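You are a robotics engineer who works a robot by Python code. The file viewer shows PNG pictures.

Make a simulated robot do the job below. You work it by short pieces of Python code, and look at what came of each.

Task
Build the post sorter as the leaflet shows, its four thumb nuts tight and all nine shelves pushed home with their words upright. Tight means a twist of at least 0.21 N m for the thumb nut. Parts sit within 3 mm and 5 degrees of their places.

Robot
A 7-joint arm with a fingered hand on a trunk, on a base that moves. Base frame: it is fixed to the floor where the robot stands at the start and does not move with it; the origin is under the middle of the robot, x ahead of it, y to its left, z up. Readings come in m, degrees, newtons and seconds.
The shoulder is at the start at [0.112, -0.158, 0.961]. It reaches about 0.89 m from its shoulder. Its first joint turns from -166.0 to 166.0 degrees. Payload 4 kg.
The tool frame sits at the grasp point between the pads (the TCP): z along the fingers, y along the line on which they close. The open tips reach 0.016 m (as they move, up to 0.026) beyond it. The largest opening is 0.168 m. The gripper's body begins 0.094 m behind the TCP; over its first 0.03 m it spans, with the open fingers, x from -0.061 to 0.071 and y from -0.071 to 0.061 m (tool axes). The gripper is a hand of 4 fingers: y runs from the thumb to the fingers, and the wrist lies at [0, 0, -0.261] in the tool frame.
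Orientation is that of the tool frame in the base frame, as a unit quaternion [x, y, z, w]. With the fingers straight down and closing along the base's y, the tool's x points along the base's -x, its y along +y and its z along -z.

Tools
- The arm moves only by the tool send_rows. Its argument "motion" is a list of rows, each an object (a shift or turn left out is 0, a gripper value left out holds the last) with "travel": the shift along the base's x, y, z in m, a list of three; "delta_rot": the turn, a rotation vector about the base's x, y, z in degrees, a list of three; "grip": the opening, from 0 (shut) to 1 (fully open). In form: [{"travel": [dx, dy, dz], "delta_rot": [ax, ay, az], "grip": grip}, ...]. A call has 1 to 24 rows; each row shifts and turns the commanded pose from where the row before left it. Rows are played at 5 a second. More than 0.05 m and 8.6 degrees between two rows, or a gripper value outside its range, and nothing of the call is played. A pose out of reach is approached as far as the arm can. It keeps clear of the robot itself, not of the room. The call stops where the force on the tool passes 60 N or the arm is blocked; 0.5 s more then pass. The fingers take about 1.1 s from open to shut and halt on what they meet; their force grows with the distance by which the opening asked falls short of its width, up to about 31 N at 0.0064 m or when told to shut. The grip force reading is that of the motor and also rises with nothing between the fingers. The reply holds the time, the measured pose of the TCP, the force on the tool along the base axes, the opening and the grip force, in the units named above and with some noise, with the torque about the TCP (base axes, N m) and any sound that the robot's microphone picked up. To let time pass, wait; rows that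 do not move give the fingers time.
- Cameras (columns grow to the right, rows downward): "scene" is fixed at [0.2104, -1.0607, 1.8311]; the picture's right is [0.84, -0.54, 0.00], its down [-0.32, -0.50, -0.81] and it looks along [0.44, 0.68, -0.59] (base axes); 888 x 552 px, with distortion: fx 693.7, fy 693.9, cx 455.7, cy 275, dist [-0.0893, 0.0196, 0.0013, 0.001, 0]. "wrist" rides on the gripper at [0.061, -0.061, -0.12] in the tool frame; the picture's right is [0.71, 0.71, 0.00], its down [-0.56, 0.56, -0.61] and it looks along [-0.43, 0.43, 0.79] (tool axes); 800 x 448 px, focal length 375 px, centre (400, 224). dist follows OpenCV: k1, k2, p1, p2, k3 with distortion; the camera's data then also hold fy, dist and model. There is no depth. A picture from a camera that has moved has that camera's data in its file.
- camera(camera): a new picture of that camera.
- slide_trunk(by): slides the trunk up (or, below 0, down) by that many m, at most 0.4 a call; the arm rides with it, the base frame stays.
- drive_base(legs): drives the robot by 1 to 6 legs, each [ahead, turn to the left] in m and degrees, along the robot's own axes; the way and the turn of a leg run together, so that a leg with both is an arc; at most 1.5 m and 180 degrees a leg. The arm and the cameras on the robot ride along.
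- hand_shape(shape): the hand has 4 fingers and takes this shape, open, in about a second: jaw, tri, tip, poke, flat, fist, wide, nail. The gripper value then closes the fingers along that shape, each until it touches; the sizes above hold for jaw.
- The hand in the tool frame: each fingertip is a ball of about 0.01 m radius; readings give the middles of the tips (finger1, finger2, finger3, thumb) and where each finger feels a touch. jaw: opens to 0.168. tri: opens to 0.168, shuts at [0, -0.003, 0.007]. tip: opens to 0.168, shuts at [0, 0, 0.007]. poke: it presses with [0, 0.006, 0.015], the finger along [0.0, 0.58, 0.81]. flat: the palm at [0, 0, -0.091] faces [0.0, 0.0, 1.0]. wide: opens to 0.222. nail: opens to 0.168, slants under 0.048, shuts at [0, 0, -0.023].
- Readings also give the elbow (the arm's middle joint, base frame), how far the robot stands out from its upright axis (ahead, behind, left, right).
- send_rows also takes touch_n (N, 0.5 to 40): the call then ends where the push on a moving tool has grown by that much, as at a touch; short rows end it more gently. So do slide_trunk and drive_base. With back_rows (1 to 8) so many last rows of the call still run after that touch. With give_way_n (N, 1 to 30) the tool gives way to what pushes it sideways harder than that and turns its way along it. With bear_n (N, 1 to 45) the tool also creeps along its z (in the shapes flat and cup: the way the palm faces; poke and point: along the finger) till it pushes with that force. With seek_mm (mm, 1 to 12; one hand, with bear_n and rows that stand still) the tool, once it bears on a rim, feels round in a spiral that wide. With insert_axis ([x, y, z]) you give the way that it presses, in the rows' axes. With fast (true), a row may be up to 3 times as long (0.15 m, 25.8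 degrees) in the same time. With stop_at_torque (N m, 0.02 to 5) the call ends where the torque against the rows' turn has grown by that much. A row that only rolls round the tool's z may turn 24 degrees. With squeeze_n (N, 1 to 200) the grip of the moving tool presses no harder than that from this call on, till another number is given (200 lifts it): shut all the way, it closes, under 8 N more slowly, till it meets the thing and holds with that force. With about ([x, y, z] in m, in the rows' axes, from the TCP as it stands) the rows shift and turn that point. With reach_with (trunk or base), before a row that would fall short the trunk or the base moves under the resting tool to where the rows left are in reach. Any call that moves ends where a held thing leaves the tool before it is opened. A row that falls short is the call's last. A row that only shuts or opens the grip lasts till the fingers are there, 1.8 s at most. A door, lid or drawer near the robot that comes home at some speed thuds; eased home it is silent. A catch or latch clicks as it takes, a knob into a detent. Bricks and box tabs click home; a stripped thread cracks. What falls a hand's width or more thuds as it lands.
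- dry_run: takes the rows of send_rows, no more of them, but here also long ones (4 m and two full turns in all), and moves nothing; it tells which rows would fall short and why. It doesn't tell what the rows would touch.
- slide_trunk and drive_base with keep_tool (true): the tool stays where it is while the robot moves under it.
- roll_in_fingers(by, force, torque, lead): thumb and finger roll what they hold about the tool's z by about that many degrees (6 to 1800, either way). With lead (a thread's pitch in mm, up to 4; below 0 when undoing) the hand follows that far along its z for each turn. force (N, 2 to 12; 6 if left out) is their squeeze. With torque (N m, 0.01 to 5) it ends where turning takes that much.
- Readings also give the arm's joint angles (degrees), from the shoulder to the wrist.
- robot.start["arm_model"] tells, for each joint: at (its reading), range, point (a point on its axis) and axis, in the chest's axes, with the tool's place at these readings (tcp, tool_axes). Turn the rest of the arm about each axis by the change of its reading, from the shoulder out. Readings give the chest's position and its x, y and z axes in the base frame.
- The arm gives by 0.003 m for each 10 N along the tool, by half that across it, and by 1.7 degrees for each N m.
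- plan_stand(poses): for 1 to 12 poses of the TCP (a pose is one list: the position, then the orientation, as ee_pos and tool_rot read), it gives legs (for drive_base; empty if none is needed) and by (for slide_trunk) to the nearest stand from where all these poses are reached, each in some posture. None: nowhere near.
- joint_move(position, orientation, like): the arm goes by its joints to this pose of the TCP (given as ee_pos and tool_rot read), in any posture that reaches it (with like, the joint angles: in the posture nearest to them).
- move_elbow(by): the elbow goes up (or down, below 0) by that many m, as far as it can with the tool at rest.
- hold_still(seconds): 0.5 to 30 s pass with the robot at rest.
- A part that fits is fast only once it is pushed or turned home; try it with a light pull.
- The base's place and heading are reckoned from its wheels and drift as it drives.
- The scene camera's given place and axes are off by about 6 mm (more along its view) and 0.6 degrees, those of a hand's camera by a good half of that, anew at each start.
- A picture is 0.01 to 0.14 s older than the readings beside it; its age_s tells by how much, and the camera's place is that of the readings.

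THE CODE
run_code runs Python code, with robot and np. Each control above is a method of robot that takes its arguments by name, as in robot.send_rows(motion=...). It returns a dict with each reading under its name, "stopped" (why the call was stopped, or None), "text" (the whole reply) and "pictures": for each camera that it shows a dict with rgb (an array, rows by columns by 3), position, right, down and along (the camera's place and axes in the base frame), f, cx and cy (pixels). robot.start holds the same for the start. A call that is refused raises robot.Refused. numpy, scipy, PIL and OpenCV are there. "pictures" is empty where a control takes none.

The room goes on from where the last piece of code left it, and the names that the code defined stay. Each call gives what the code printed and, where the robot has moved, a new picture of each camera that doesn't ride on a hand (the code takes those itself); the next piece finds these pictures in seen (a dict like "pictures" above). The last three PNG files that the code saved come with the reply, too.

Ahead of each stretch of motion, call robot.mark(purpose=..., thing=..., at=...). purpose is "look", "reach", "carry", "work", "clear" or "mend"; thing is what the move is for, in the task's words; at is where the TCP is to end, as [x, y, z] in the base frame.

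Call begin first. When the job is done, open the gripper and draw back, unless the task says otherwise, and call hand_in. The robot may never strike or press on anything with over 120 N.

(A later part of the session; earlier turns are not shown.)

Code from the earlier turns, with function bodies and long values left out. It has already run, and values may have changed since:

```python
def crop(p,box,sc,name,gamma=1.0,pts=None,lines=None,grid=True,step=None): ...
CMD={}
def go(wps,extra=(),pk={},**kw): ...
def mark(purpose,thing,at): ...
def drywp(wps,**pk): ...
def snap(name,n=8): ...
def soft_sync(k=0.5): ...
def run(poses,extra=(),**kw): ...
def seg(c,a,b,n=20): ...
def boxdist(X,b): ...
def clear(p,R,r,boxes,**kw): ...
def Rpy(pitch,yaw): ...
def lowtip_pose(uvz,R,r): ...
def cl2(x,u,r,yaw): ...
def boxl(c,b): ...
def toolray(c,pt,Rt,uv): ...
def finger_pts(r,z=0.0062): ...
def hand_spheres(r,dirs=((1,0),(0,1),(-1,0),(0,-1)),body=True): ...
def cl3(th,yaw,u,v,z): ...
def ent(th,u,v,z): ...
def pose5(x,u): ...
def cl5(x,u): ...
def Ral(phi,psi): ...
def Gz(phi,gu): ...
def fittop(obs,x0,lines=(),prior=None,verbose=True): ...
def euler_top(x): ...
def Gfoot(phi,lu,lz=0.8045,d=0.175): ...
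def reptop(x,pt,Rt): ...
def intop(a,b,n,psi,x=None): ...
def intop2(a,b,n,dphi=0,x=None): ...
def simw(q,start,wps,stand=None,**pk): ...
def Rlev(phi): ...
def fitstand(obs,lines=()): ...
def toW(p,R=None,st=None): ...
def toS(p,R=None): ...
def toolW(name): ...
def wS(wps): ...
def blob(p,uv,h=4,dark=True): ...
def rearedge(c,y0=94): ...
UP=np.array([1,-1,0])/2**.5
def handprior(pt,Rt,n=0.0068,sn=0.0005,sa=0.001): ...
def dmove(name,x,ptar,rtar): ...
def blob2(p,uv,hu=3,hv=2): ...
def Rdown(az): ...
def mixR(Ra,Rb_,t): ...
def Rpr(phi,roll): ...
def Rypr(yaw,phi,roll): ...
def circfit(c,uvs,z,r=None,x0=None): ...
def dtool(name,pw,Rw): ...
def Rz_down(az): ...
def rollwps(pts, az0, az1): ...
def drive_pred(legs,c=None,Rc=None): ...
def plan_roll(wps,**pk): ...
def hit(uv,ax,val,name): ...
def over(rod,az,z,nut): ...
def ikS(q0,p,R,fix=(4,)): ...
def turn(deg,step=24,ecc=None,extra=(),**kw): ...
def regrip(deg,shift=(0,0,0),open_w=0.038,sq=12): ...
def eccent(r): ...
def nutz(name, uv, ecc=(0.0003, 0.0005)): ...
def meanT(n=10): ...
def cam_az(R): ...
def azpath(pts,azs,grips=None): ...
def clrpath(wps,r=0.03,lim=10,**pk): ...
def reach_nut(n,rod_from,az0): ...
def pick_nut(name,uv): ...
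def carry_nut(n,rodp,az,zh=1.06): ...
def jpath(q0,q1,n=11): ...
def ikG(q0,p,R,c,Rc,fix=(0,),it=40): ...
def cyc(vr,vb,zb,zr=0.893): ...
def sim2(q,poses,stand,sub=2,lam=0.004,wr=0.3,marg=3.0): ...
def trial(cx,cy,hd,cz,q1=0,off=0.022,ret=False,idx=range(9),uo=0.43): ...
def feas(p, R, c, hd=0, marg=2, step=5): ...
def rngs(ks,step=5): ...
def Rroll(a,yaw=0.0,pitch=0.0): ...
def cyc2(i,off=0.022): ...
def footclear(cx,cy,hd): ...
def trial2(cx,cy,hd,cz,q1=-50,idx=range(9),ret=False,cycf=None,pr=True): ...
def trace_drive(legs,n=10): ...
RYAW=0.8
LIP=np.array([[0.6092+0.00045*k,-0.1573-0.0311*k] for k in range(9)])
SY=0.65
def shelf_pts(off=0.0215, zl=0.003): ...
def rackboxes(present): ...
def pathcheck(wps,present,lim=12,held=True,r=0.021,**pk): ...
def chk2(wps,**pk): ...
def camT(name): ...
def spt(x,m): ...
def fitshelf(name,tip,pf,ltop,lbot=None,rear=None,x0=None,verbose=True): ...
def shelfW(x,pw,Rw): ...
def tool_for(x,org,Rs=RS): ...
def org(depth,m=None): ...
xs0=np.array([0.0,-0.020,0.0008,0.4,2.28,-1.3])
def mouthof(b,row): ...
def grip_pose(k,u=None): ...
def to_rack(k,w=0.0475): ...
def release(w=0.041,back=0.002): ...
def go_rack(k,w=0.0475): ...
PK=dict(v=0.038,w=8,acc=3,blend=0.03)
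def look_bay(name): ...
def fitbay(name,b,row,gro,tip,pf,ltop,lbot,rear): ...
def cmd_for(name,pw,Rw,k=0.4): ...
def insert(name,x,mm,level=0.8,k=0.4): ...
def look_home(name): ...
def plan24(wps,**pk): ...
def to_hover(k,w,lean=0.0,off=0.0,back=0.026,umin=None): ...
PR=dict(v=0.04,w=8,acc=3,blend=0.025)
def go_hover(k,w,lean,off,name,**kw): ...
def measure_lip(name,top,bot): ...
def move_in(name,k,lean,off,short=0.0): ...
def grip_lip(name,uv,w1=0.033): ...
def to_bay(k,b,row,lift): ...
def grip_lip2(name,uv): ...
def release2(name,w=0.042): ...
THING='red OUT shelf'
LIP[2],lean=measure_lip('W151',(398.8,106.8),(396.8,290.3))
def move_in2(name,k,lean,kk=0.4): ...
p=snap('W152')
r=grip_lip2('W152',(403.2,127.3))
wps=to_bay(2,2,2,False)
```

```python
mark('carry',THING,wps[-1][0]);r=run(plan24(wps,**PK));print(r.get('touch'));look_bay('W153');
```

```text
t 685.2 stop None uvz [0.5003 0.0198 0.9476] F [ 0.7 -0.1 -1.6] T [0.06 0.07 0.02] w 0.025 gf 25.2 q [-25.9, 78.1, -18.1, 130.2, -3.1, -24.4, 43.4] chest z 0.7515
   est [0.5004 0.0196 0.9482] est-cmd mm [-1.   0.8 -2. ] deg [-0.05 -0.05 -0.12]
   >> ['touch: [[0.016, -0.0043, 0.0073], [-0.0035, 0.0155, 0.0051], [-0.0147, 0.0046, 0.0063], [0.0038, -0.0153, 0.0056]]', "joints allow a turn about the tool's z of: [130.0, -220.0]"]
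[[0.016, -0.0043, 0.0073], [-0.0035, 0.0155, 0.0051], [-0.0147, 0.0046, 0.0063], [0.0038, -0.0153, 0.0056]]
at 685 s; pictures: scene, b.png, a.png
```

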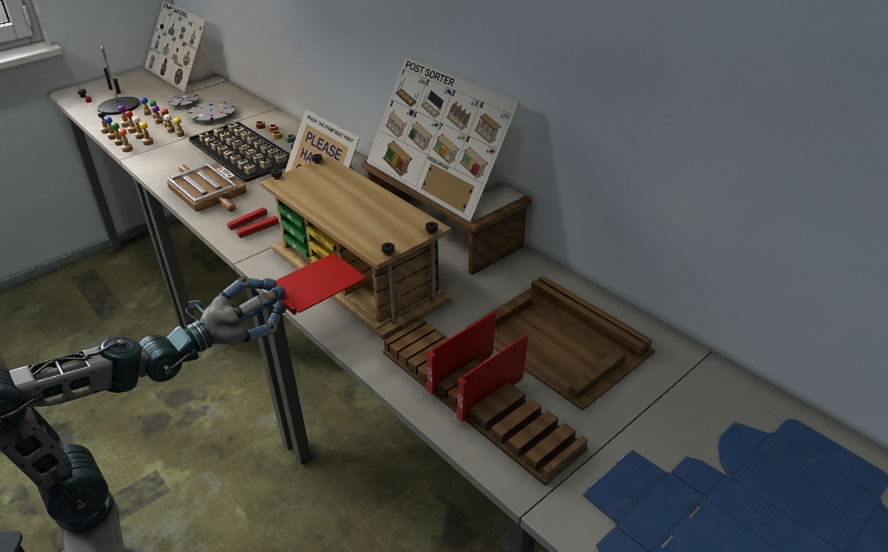

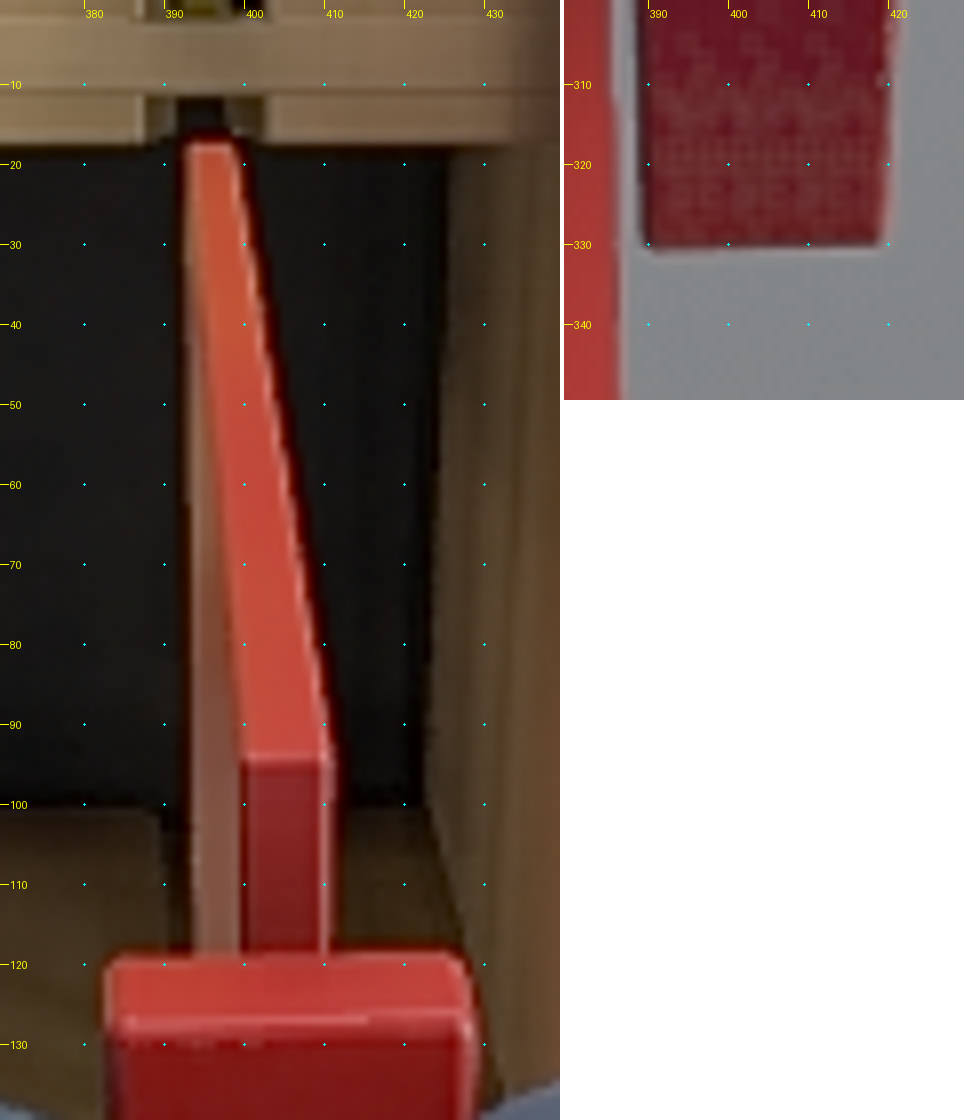

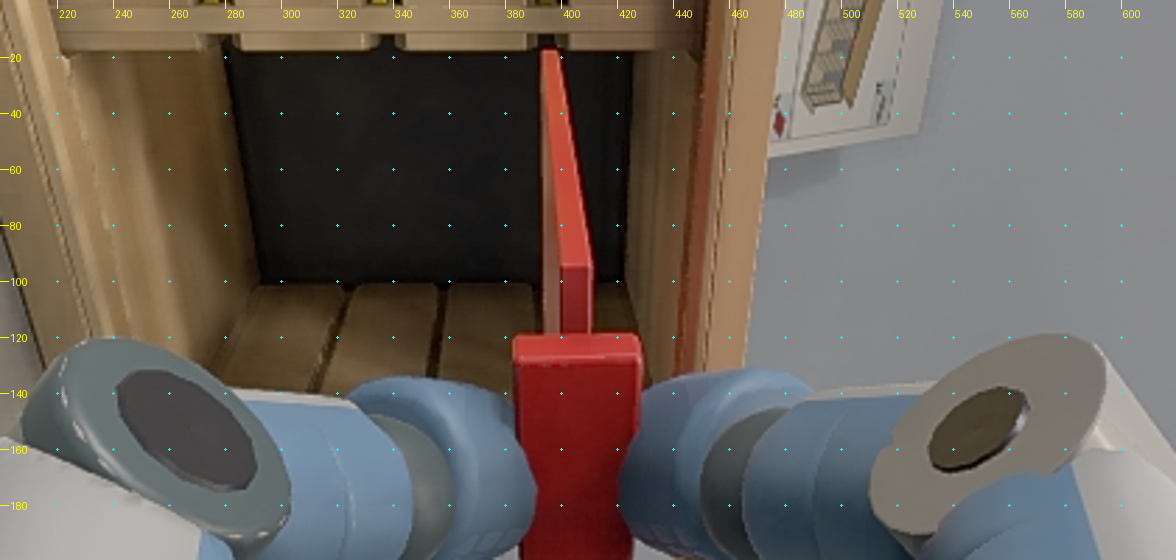

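```python
xs,mm=fitbay('W153',2,2,(395.2,11.3),(395.5,17.2),(405.3,94.2),[(382.8,128.5),(429.0,127.2)],(404.2,330.4),[((392.6,40),-1),((393.4,118),-1)])
def chk_insert(name,x,mm,k=0.5):
    wp=[cmd_for(name,*tool_for(x,org(dp,mm)),k=k) for dp in (-0.005,0.09,0.177)]
    chk2(wp,v=0.02,w=8,acc=1,blend=0.001);drywp(wp,v=0.02,w=8,acc=1,blend=0.001)
chk_insert('W153',xs,mm)
```

```text
shelf in tool (a,b,n) mm [ -0.7 -20.    0.5] rot [ 0.03  1.64 -1.14] res [-0.1  0.3 -0.1 -0.8  0.1  0.9 -0.4 -0.1 -0.5  0.   0.1 -1.2  0.5]
groove [0.6823 0.0641 0.9511] mouth [0.683  0.     0.9511] nominal [ 0.683  -0.0005  0.9511]
shelf rot [-0.39 -0.68  0.61] rear err mm [-0.   0.  -0.1] front err [-0.   0.1 -2.2] depth -0.0158
rows 11 end [-10.  58.  14.  94.   1. -19.  45.] err 0.0 
  min [-25.  58. -16.  94.  -3. -23.  44.] max [-10.  77.  14. 127.   1. -19.  45.]
every row is in reach
at 685 s; pictures: scene
```

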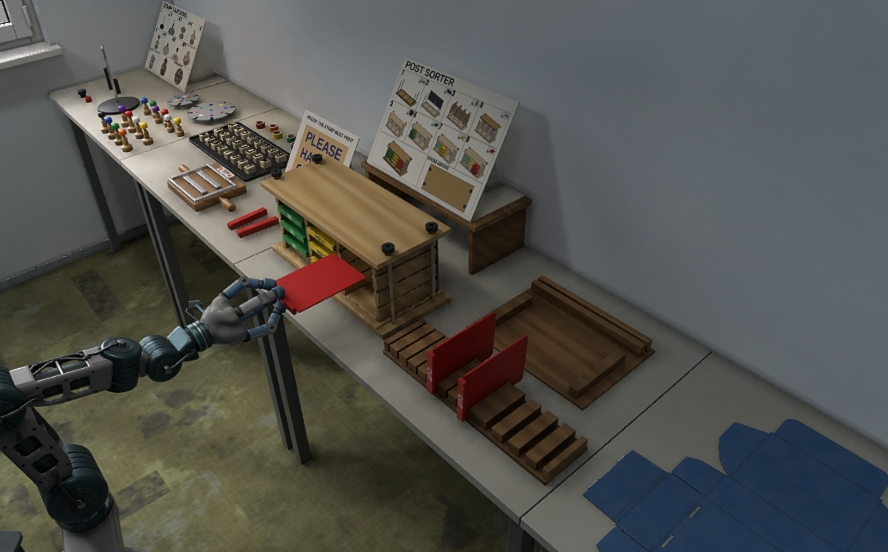

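```python
r=insert('W153',xs,mm,level=0.8,k=0.5);print(r.get('touch'));look_home('W154');
```

```text
t 693.6 stop stopped in row 24: the force on the tool changed by as much as was asked; the commanded pose now lies on the row's line, as far along as the tool got uvz [0.686  0.0187 0.9498] F [-0.5  2.  -1.5] T [0.12 0.11 0.05] w 0.025 gf 25.3 q [-9.7, 58.0, 12.5, 95.4, 0.8, -18.9, 45.1] chest z 0.7515
   est [0.687  0.0191 0.9505] est-cmd mm [ 0.   0.9 -1.2] deg [-0.16 -0.16  0.17]
   >> ['touch: [[0.0162, -0.0036, 0.0056], [-0.0029, 0.0161, 0.005], [-0.0152, 0.0031, 0.0063], [0.0035, -0.0149, 0.0061]]', "joints allow a turn about the tool's z of: [120.0, -220.0]"]
depth 0.171 lateral 0.0001 z -0.0001
[[0.0162, -0.0036, 0.0056], [-0.0029, 0.0161, 0.005], [-0.0152, 0.0031, 0.0063], [0.0035, -0.0149, 0.0061]]
at 694 s; pictures: scene, b.png
```

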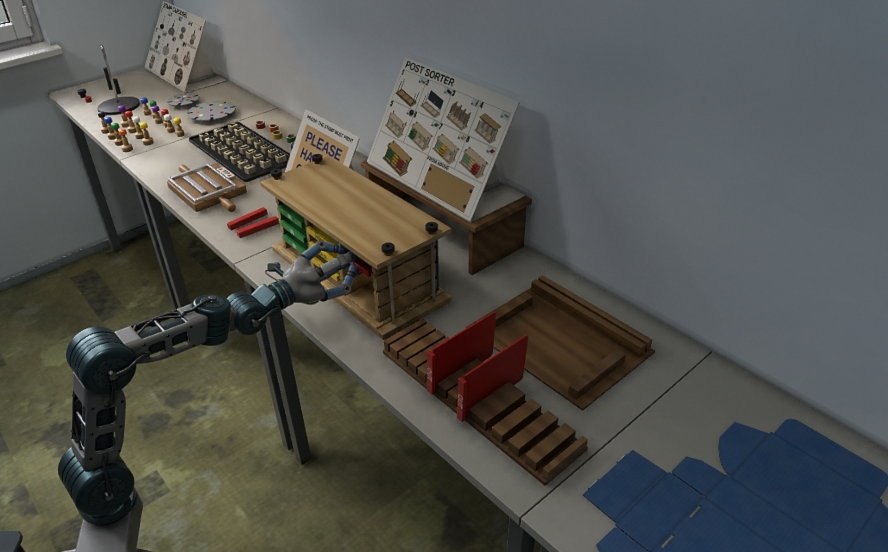

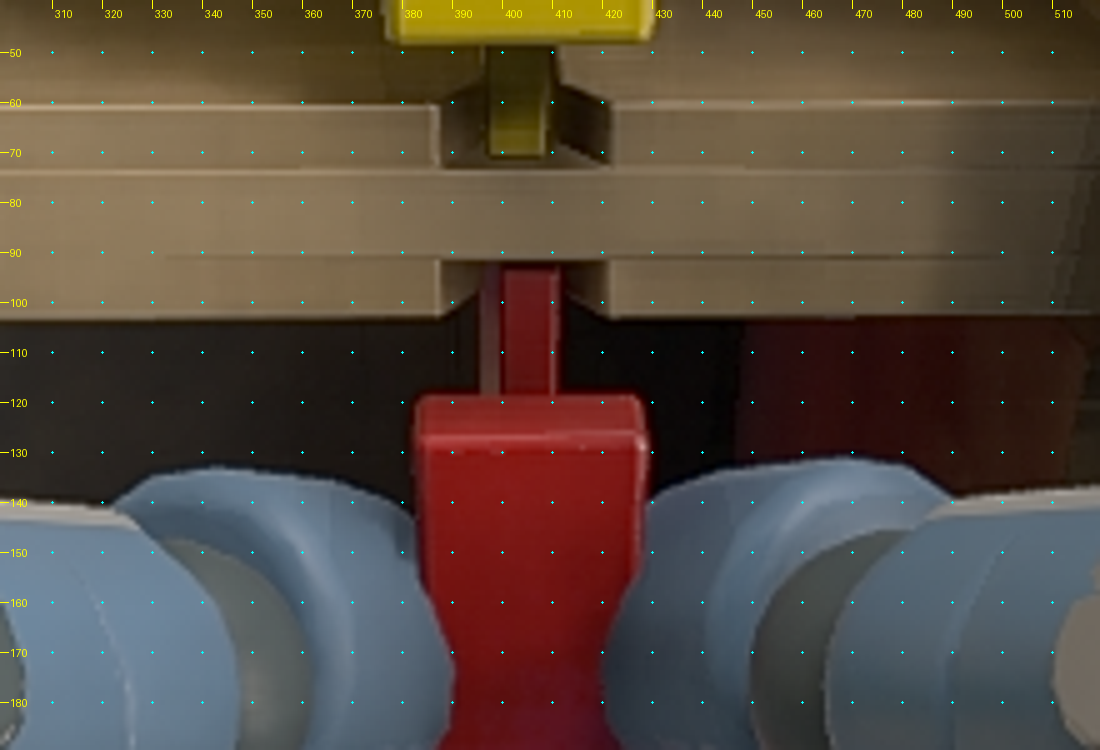

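```python
ok=release2('W155',0.042);print(ok)
wps=to_hover(5,0.050,-2.5,0.0,back=0.030);chk2(wps,**PR);pathcheck(wps,[5,8],held=False,r=0.035,**PR)
```

```text
t 694.8 stop None uvz [0.6895 0.0164 0.9518] F [-0.1 -0.9  0.3] T [ 0.03 -0.02  0.04] w 0.0446 gf 0.2 q [-9.4, 58.0, 12.5, 95.3, 0.6, -18.8, 45.0] chest z 0.7515
[[0.031, -0.0001, 0.0053], [-0.0002, 0.0297, 0.0064], [-0.0315, -0.0004, 0.0059], [-0.0004, -0.0306, 0.0065]] [None, [0.0066, 0.0485, -0.0084], None, None]
True
rows 16 end [ 26.  82.  14. 108. -62. -17. 109.] err 0.0 
  min [-14.  59.  -2.  97. -64. -24.  45.] max [ 26.  88.  14. 121.   1. -16. 109.]
   [0.665 0.019 0.952] {'top': (0.3, 'dist1'), 'body': (-1.3, 'tip2')}
   [0.642 0.016 0.95 ] {'top': (11.6, 'tip1')}
   [0.613 0.001 0.939] 
   [ 0.603 -0.023  0.933] 
   [ 0.6   -0.05   0.928] 
   [ 0.598 -0.077  0.924] 
   [ 0.595 -0.104  0.92 ] 
   [ 0.592 -0.131  0.916] 
   [ 0.59  -0.158  0.911] 
   [ 0.587 -0.185  0.907] 
   [ 0.585 -0.212  0.903] 
   [ 0.583 -0.241  0.9  ] 
   [ 0.584 -0.273  0.898] 
   [ 0.585 -0.303  0.896] 
   [ 0.594 -0.315  0.895] 
   [ 0.605 -0.315  0.895]
at 695 s; pictures: scene, a.png
```

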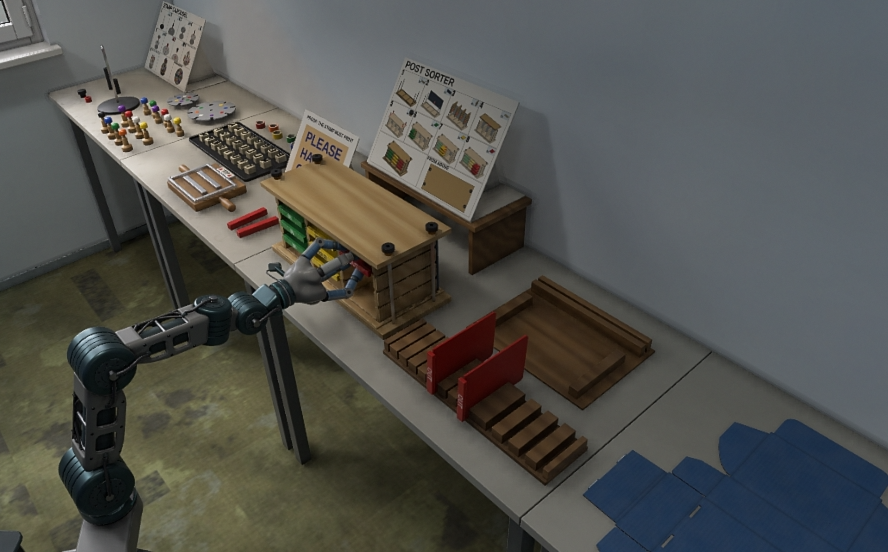

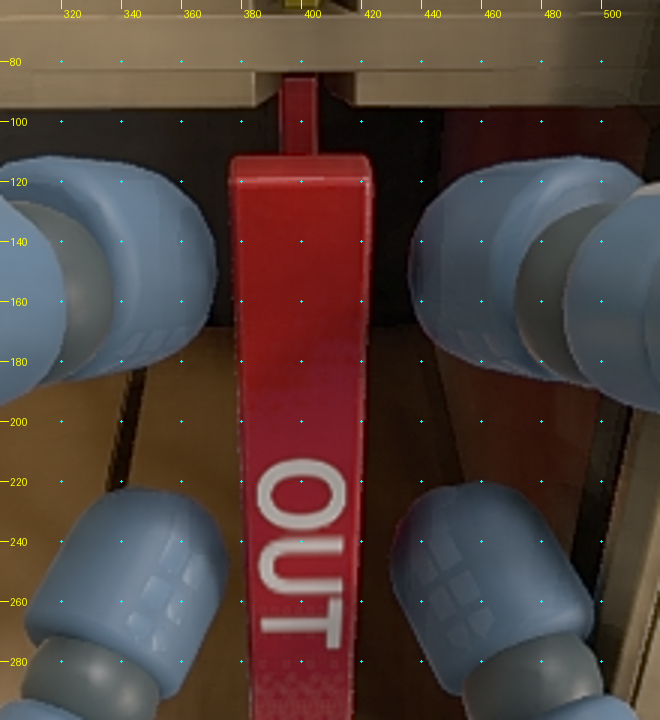

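```python
assert ok
go_hover(5,0.050,-2.5,0.0,'W156',back=0.030);
```

```text
t 698.5 stop None uvz [ 0.6126 -0.3167  0.8938] F [-0.2  1.2  0.4] T [0.01 0.04 0.02] w 0.0499 gf 0.2 q [27.5, 80.2, 14.0, 108.7, -61.6, -16.8, 109.0] chest z 0.7515
   est [ 0.6134 -0.3168  0.8938] est-cmd mm [ 2.  -1.3 -1.2] deg [-0.13  0.17 -0.04]
   >> ["joints allow a turn about the tool's z of: [60.0, -290.0]"]
[[0.0341, -0.0008, 0.0059], [-0.0006, 0.0342, 0.0075], [-0.0354, 0.0001, 0.0067], [0.0004, -0.0352, 0.0072]]
at 698 s; pictures: scene, b.png
```

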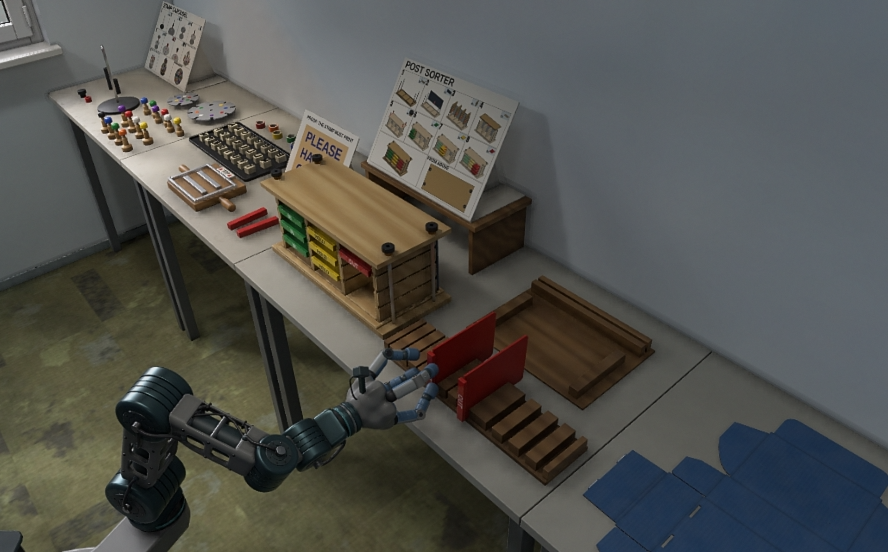

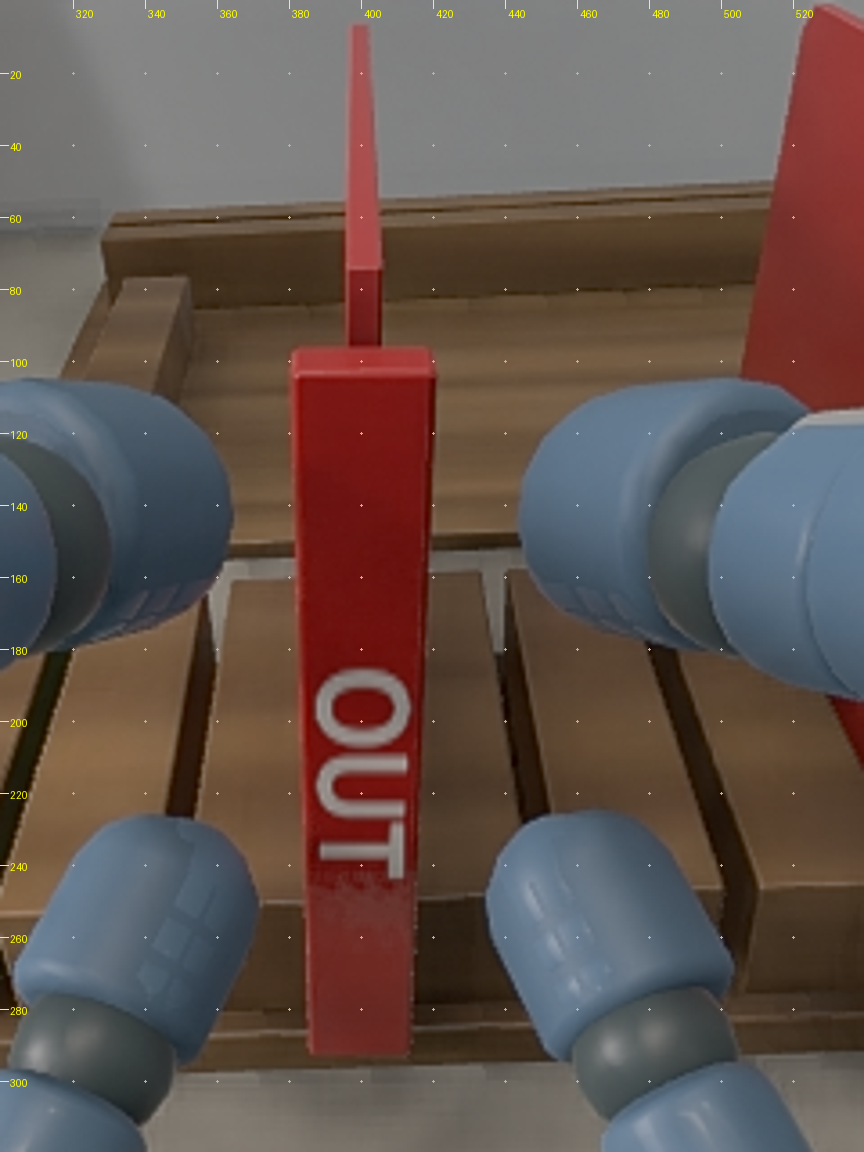

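```python
LIP[5],lean=measure_lip('W156',(400.7,103.2),(399.6,292.4))
assert abs(lean+2.5)<1 and abs(LIP[5,0]-0.635)<0.008
r=move_in2('W156',5,lean,0.6);print(r.get('touch'))
p=snap('W157');crop(p,(300,60,520,340),3.4,'a.png',0.7);print(toolW('W157')[0])
```

```text
top [ 0.6326 -0.3166  0.9273] bottom [ 0.6306 -0.3116  0.8193] v -0.3151 lean -2.65 tool [ 0.6069 -0.3168  0.8939]
t 699.9 stop None uvz [ 0.6387 -0.3158  0.8943] F [ 0.8 -0.1  0.7] T [-0.03 -0.04  0.02] w 0.0499 gf 0.0 q [27.7, 76.1, 16.3, 104.8, -57.7, -18.1, 111.8] chest z 0.7515
   est [ 0.638  -0.3158  0.895 ] est-cmd mm [ 2.3 -0.8 -0.7] deg [-0.01 -0.08 -0.06]
   >> ["joints allow a turn about the tool's z of: [60.0, -300.0]"]
None
[ 0.6312 -0.3155  0.8952]
at 700 s; pictures: scene, a.png
```

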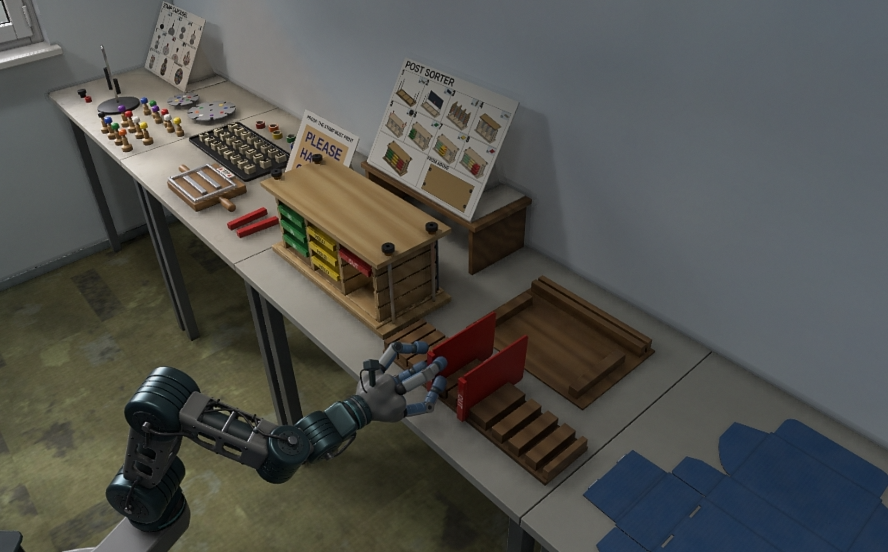

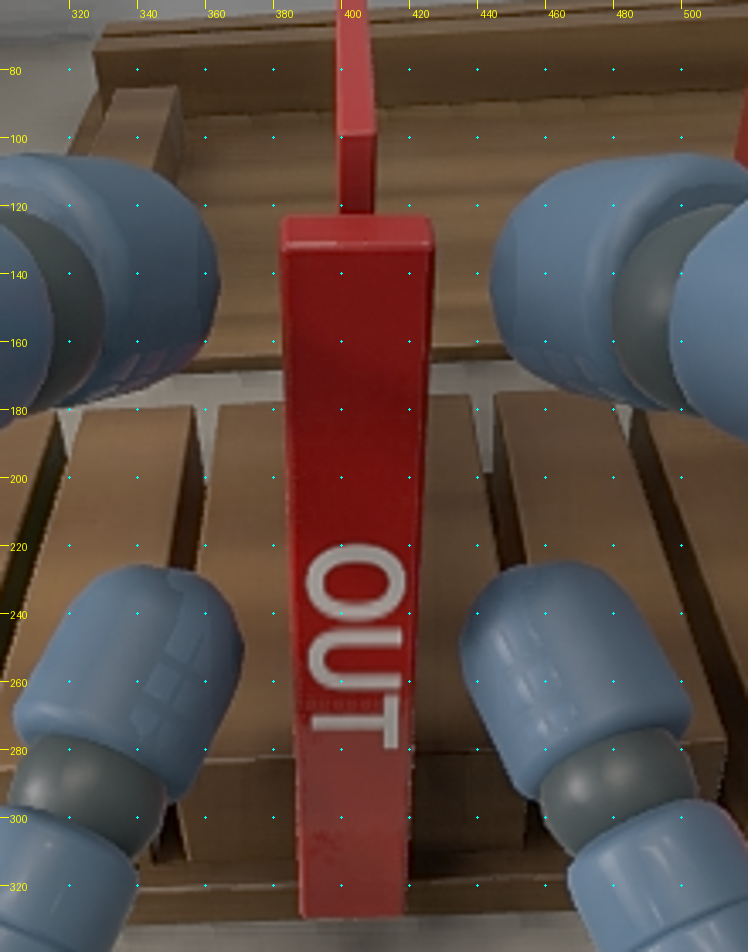

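```python
r=grip_lip2('W157',(404.8,131.8))
soft_sync(0.6)
wps=to_bay(5,2,1,False)
chk2(wps,**PK);drywp(wps,**PK);pathcheck(wps,[8],**PK);print(len(plan24(wps,**PK)))
```

```text
lip [ 0.6331 -0.3171  0.9273] lateral 0.0001 depth err 0.0009
t 701.8 stop None uvz [ 0.6389 -0.3158  0.8941] F [ 0.4  0.7 -0.2] T [-0.02  0.04  0.01] w 0.025 gf 25.1 q [27.7, 76.1, 16.3, 104.8, -57.6, -18.1, 111.8] chest z 0.7515
   est [ 0.6381 -0.3161  0.8947] est-cmd mm [ 1.8 -1.  -1. ] deg [-0.03 -0.02 -0.18]
[[0.0157, -0.0043, 0.005], [-0.0047, 0.0161, 0.0062], [-0.0162, 0.0039, 0.0052], [0.0043, -0.0151, 0.0065]]
rows 19 end [-21.  73. -18. 138.  -3. -33.  43.] err 0.0 
  min [-21.  73. -31. 105. -71. -33.  36.] max [ 28. 101.  15. 145.  -3. -10. 114.]
every row is in reach
   [ 0.624 -0.316  0.903] {'sh-blocks': -15.9}
   [ 0.61  -0.316  0.919] {'sh-blocks': 0.7}
   [ 0.584 -0.308  0.934] 
   [ 0.552 -0.289  0.936] 
   [ 0.524 -0.267  0.937] 
   [ 0.508 -0.236  0.937] 
   [ 0.5   -0.2    0.937] 
   [ 0.491 -0.163  0.936] 
   [ 0.483 -0.127  0.936] 
   [ 0.476 -0.096  0.934] 
   [ 0.474 -0.081  0.931] 
   [ 0.475 -0.072  0.928] 
   [ 0.475 -0.062  0.924] 
   [ 0.475 -0.053  0.92 ] 
   [ 0.476 -0.044  0.917] 
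   [ 0.476 -0.034  0.913] 
   [ 0.481 -0.013  0.91 ] 
   [0.487 0.008 0.908] {'sh-body': 11.9}
   [0.49  0.017 0.907] {'sh-body': 9.0}
19
at 702 s; pictures: scene
```

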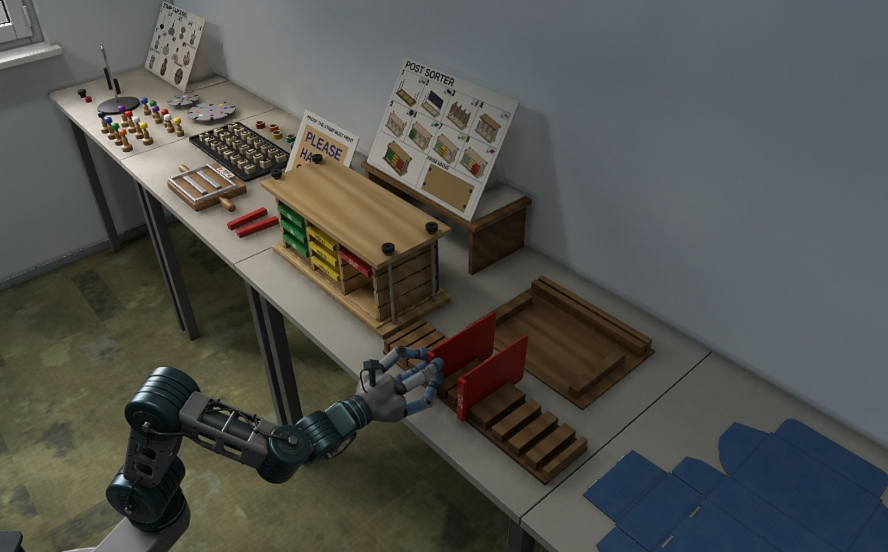

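```python
def to_bay_red(b,row):
    g,R0=toW(CMD['p'],CMD['R']);ph,Rh=tool_for(xs0,org(-0.014,mouthof(b,row)));up=R0@UP
    w=[(g+[-0.028,0,0]+up*0.047,R0),((0.518,g[1]+0.3*max(-0.15-g[1],0),0.944),Rroll(6,RYAW)),((0.476,-0.10,0.5*(0.944+max(ph[2],0.90))),Rroll(42,SY)),((0.477,max(ph[1]-0.05,-0.03),ph[2]+0.004),Rh),(ph,Rh)]
    return wS(w)
wps=to_bay_red(2,1)
tr=chk2(wps,**PK);drywp(wps,**PK);pathcheck(wps,[8],**PK)
```

```text
rows 19 end [-21.  73. -17. 138.  -3. -33.  43.] err 0.0 
  min [-21.  73. -30. 105. -71. -33.  36.] max [ 28. 101.  15. 145.  -3.  -9. 116.]
every row is in reach
   [ 0.626 -0.316  0.903] {'sh-blocks': -15.1}
   [ 0.615 -0.317  0.922] {'sh-blocks': 3.5}
   [ 0.593 -0.31   0.94 ] 
   [ 0.562 -0.293  0.943] 
   [ 0.532 -0.273  0.943] 
   [ 0.513 -0.245  0.942] 
   [ 0.504 -0.21   0.938] 
   [ 0.495 -0.175  0.934] 
   [ 0.486 -0.14   0.93 ] 
   [ 0.479 -0.108  0.926] 
   [ 0.476 -0.09   0.924] 
   [ 0.476 -0.079  0.921] 
   [ 0.476 -0.068  0.919] 
   [ 0.477 -0.057  0.917] 
   [ 0.477 -0.046  0.914] 
   [ 0.477 -0.035  0.912] 
   [ 0.482 -0.013  0.91 ] 
   [0.488 0.008 0.908] {'sh-body': 11.6}
   [0.49  0.017 0.907] {'sh-body': 9.0}
at 702 s; pictures: scene
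```

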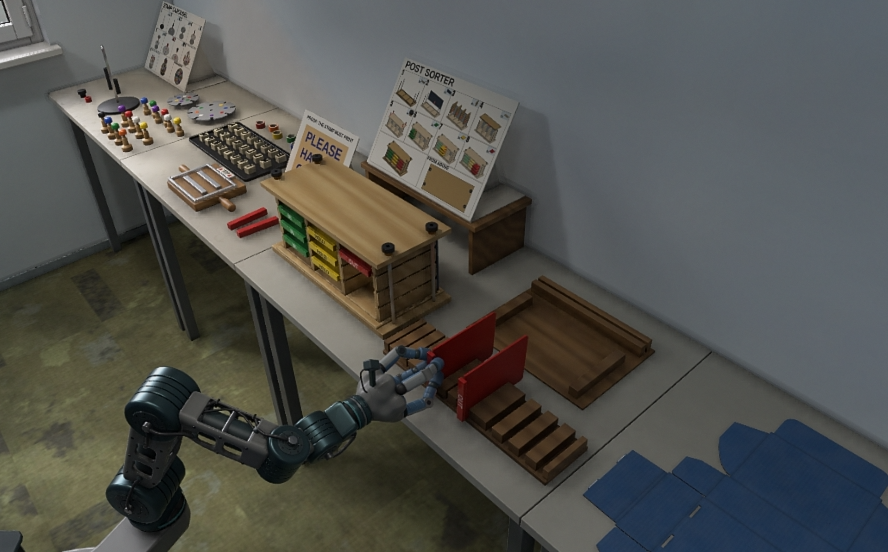

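```python
mark('carry',THING,wps[-1][0]);r=run(plan24(wps,**PK));print(r.get('touch'));look_bay('W158');
```

```text
t 706.2 stop None uvz [0.5009 0.0187 0.9059] F [ 0.1 -0.3 -1.9] T [-0.01  0.1   0.  ] w 0.0251 gf 25.0 q [-28.9, 82.4, -12.6, 133.8, -5.1, -33.1, 42.0] chest z 0.7514
   est [0.5014 0.0188 0.9067] est-cmd mm [ 0.  -0.  -0.3] deg [ 0.03  0.28 -0.07]
   >> ['touch: [[0.0166, -0.0035, 0.0045], [-0.0039, 0.0157, 0.0063], [-0.0151, 0.0035, 0.0055], [0.0042, -0.015, 0.0054]]', "joints allow a turn about the tool's z of: [130.0, -210.0]"]
[[0.0166, -0.0035, 0.0045], [-0.0039, 0.0157, 0.0063], [-0.0151, 0.0035, 0.0055], [0.0042, -0.015, 0.0054]]
at 706 s; pictures: scene, b.png, a.png
```

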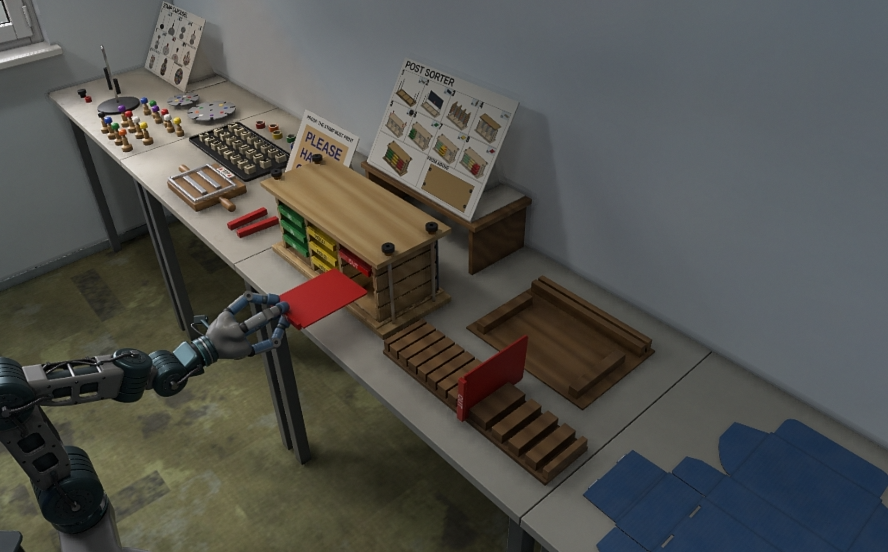

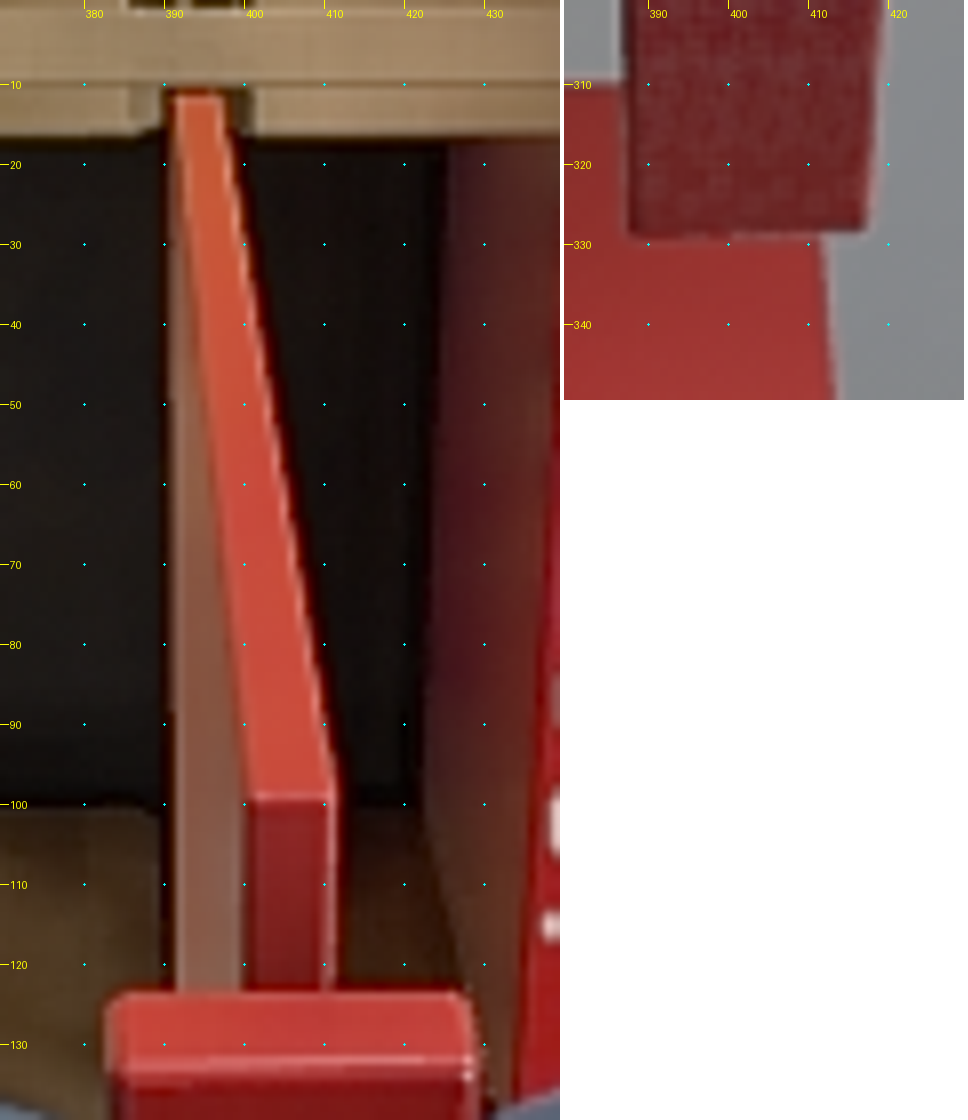

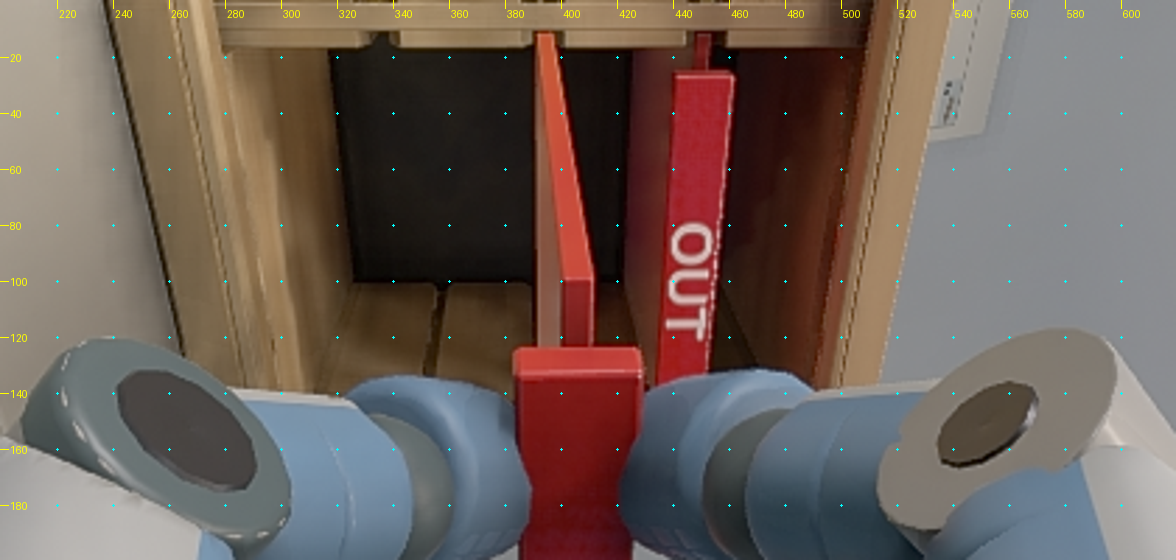

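```python
xs,mm=fitbay('W158',2,1,(393.5,10.0),(394.2,11.2),(405.9,99.2),[(383.0,133.3),(429.2,131.8)],(402.4,328.8),[((390.9,40),-1),((391.5,118),-1)])
chk_insert('W158',xs,mm)
```

```text
shelf in tool (a,b,n) mm [ -0.4 -21.3   0.1] rot [0.54 2.   0.56] res [-0.2  0.3 -0.2 -1.2  0.2  1.3 -0.3 -0.1 -0.5  0.2  0.  -1.1  0.1]
groove [0.6823 0.0649 0.9072] mouth [0.683  0.0008 0.9072] nominal [ 0.683  -0.0005  0.908 ]
shelf rot [0.15 0.06 2.46] rear err mm [-0.   3.  -0.3] front err [ 0.  -2.6 -0.1] depth -0.0142
rows 11 end [-14.  61.  19.  97.   5. -28.  46.] err 0.0 
  min [-30.  61.  -9.  97.   3. -34.  46.] max [-14.  79.  19. 130.   5. -28.  46.]
every row is in reach
at 706 s; pictures: scene
```

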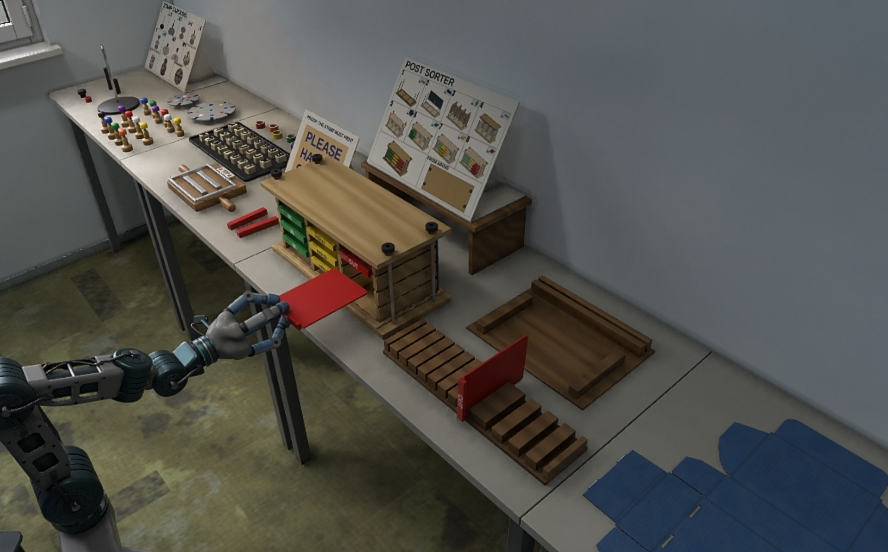

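```python
mm[1]=0.0005;mm[2]=0.9075
r=insert('W158',xs,mm,level=0.8,k=0.5);print(r.get('touch'));look_home('W159');
```

```text
t 714.6 stop stopped in row 24: the force on the tool changed by as much as was asked; the commanded pose now lies on the row's line, as far along as the tool got uvz [0.688 0.021 0.908] F [-0.4  1.4  0.2] T [0.06 0.04 0.07] w 0.0248 gf 25.4 q [-13.5, 60.5, 17.3, 98.3, 4.4, -26.9, 46.1] chest z 0.7515
   est [0.6882 0.0207 0.9071] est-cmd mm [ 0.   0.4 -0.3] deg [-0.24 -0.05  0.01]
   >> ['touch: [[0.0166, -0.0036, 0.0051], [-0.0036, 0.0161, 0.0057], [-0.0144, 0.0045, 0.0057], [0.005, -0.0157, 0.0057]]', "joints allow a turn about the tool's z of: [120.0, -220.0]"]
depth 0.1719 lateral 0.0 z 0.0
[[0.0166, -0.0036, 0.0051], [-0.0036, 0.0161, 0.0057], [-0.0144, 0.0045, 0.0057], [0.005, -0.0157, 0.0057]]
at 715 s; pictures: scene, b.png
```

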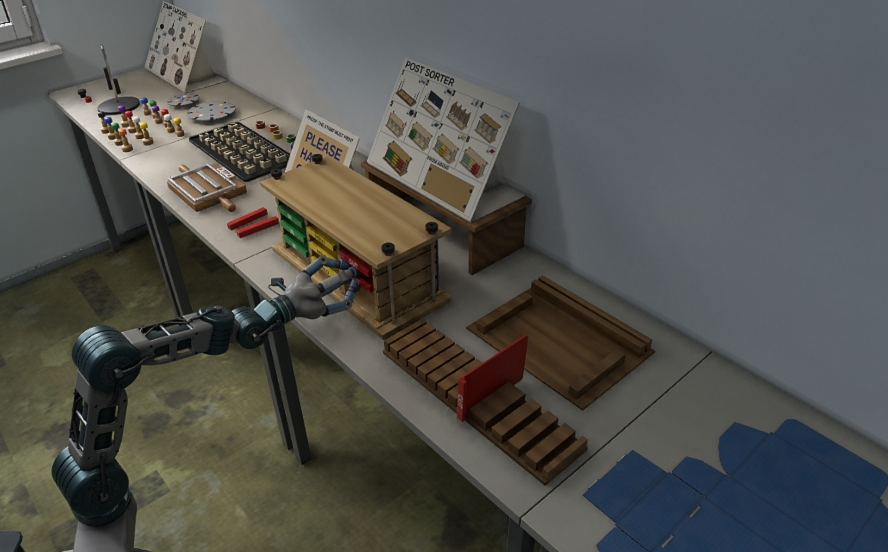

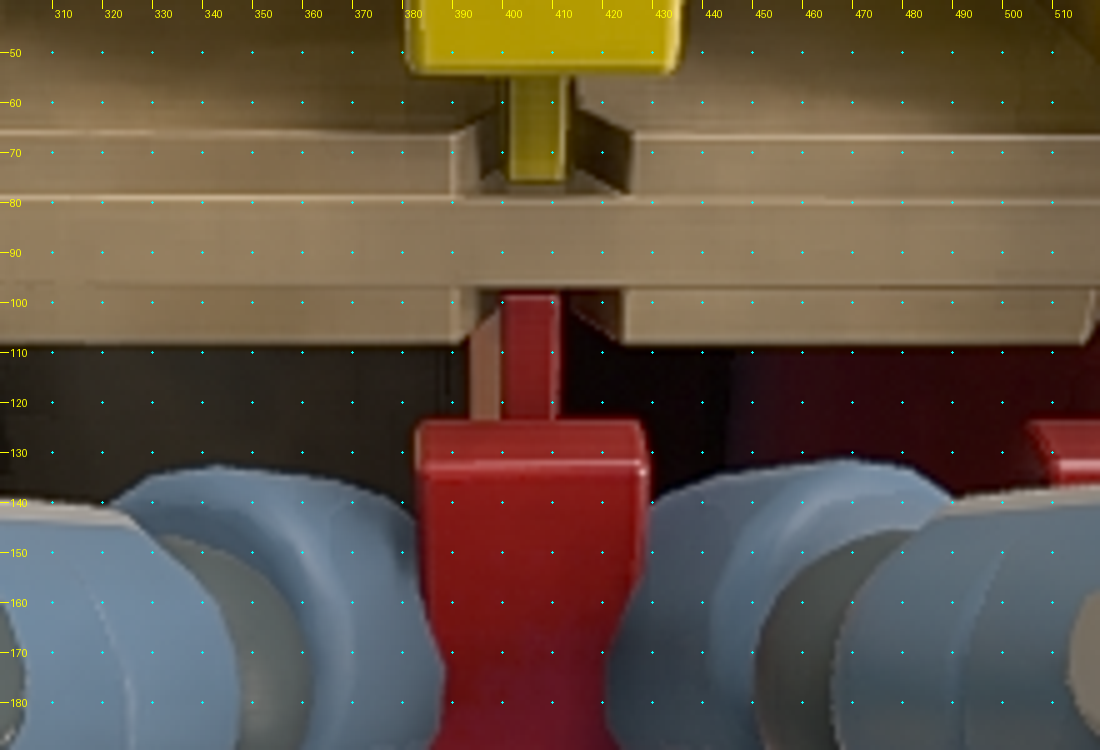

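```python
ok=release2('W160',0.042);print(ok)
print(measure_lip('W147',(505.5,117.5),(459,308)))
wps=to_hover(8,0.050,-2.5,0.0,back=0.034);chk2(wps,**PR);pathcheck(wps,[8],held=False,r=0.035,**PR)
```

```text
t 715.9 stop None uvz [0.6884 0.0209 0.9079] F [ 0.1 -0.2 -0.2] T [0.01 0.01 0.  ] w 0.0412 gf 0.0 q [-13.5, 60.5, 17.4, 98.2, 4.6, -27.0, 46.1] chest z 0.7514
[[0.0298, -0.0011, 0.0054], [0.0006, 0.0308, 0.0058], [-0.0304, 0.0003, 0.0075], [-0.0007, -0.0293, 0.007]] None
True
top [ 0.6307 -0.4102  0.9273] bottom [ 0.6294 -0.4052  0.8193] v -0.4087 lean -2.63 tool [ 0.6146 -0.373   0.8949]
(array([ 0.63  , -0.4087]), np.float64(-2.6284279495789575))
rows 17 end [ 37.  78.  24.  93. -68. -11. 112.] err 0.0 
  min [-17.  62.   1.  93. -70. -29.  46.] max [ 37.  90.  24. 120.   5. -11. 112.]
   [0.667 0.021 0.907] {'body': (-2.6, 'tip2')}
   [0.645 0.019 0.907] 
   [0.615 0.004 0.906] 
   [ 0.603 -0.024  0.905] 
   [ 0.601 -0.057  0.904] 
   [ 0.598 -0.09   0.904] 
   [ 0.596 -0.124  0.903] 
   [ 0.593 -0.157  0.902] 
   [ 0.591 -0.191  0.902] 
   [ 0.589 -0.224  0.901] 
   [ 0.586 -0.257  0.901] 
   [ 0.584 -0.291  0.9  ] 
   [ 0.583 -0.327  0.899] 
   [ 0.584 -0.364  0.897] 
   [ 0.585 -0.399  0.896] 
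   [ 0.595 -0.411  0.895] 
   [ 0.605 -0.411  0.895]
at 716 s; pictures: scene, a.png
```

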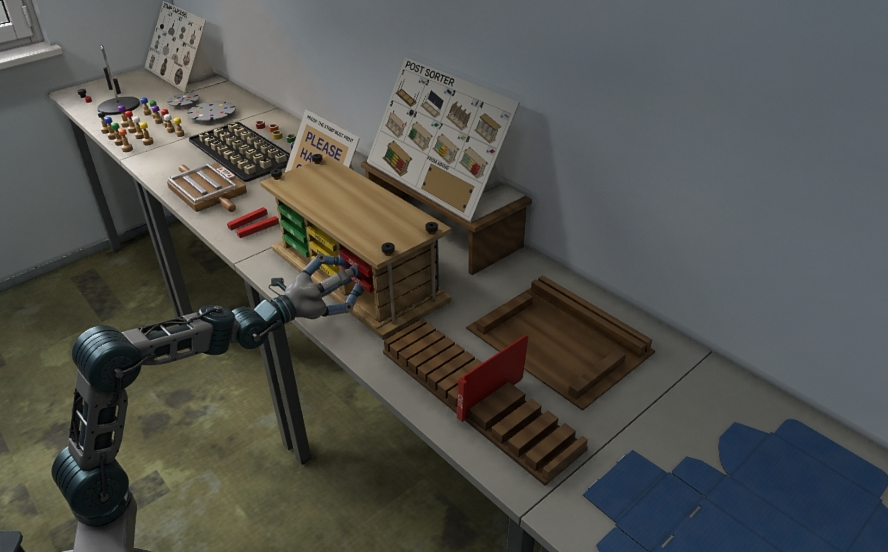

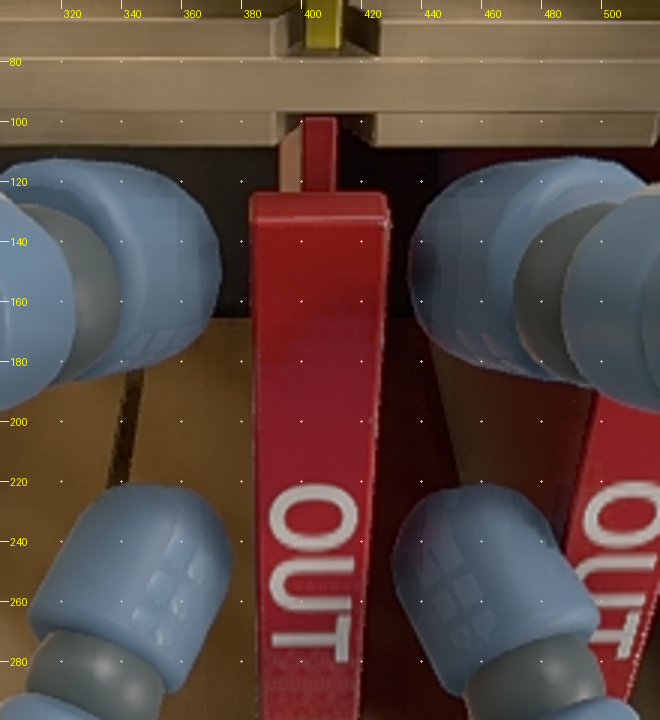

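```python
assert ok
LIP[8]=(0.630,-0.4087)
go_hover(8,0.050,-2.6,0.0,'W161',back=0.028);
```

```text
t 719.8 stop None uvz [ 0.6076 -0.4094  0.8949] F [0.4 0.3 0. ] T [-0.02  0.01  0.01] w 0.0488 gf 0.1 q [38.8, 76.8, 23.1, 95.6, -68.1, -11.4, 110.9] chest z 0.7514
   est [ 0.6076 -0.4093  0.895 ] est-cmd mm [ 1.5 -0.3  0. ] deg [-0.22  0.16  0.15]
   >> ["joints allow a turn about the tool's z of: [60.0, -320.0]"]
[[0.0344, 0.0003, 0.0072], [0.0007, 0.0359, 0.0069], [-0.0345, -0.0001, 0.0076], [0.0001, -0.034, 0.0068]]
at 720 s; pictures: scene, b.png
```

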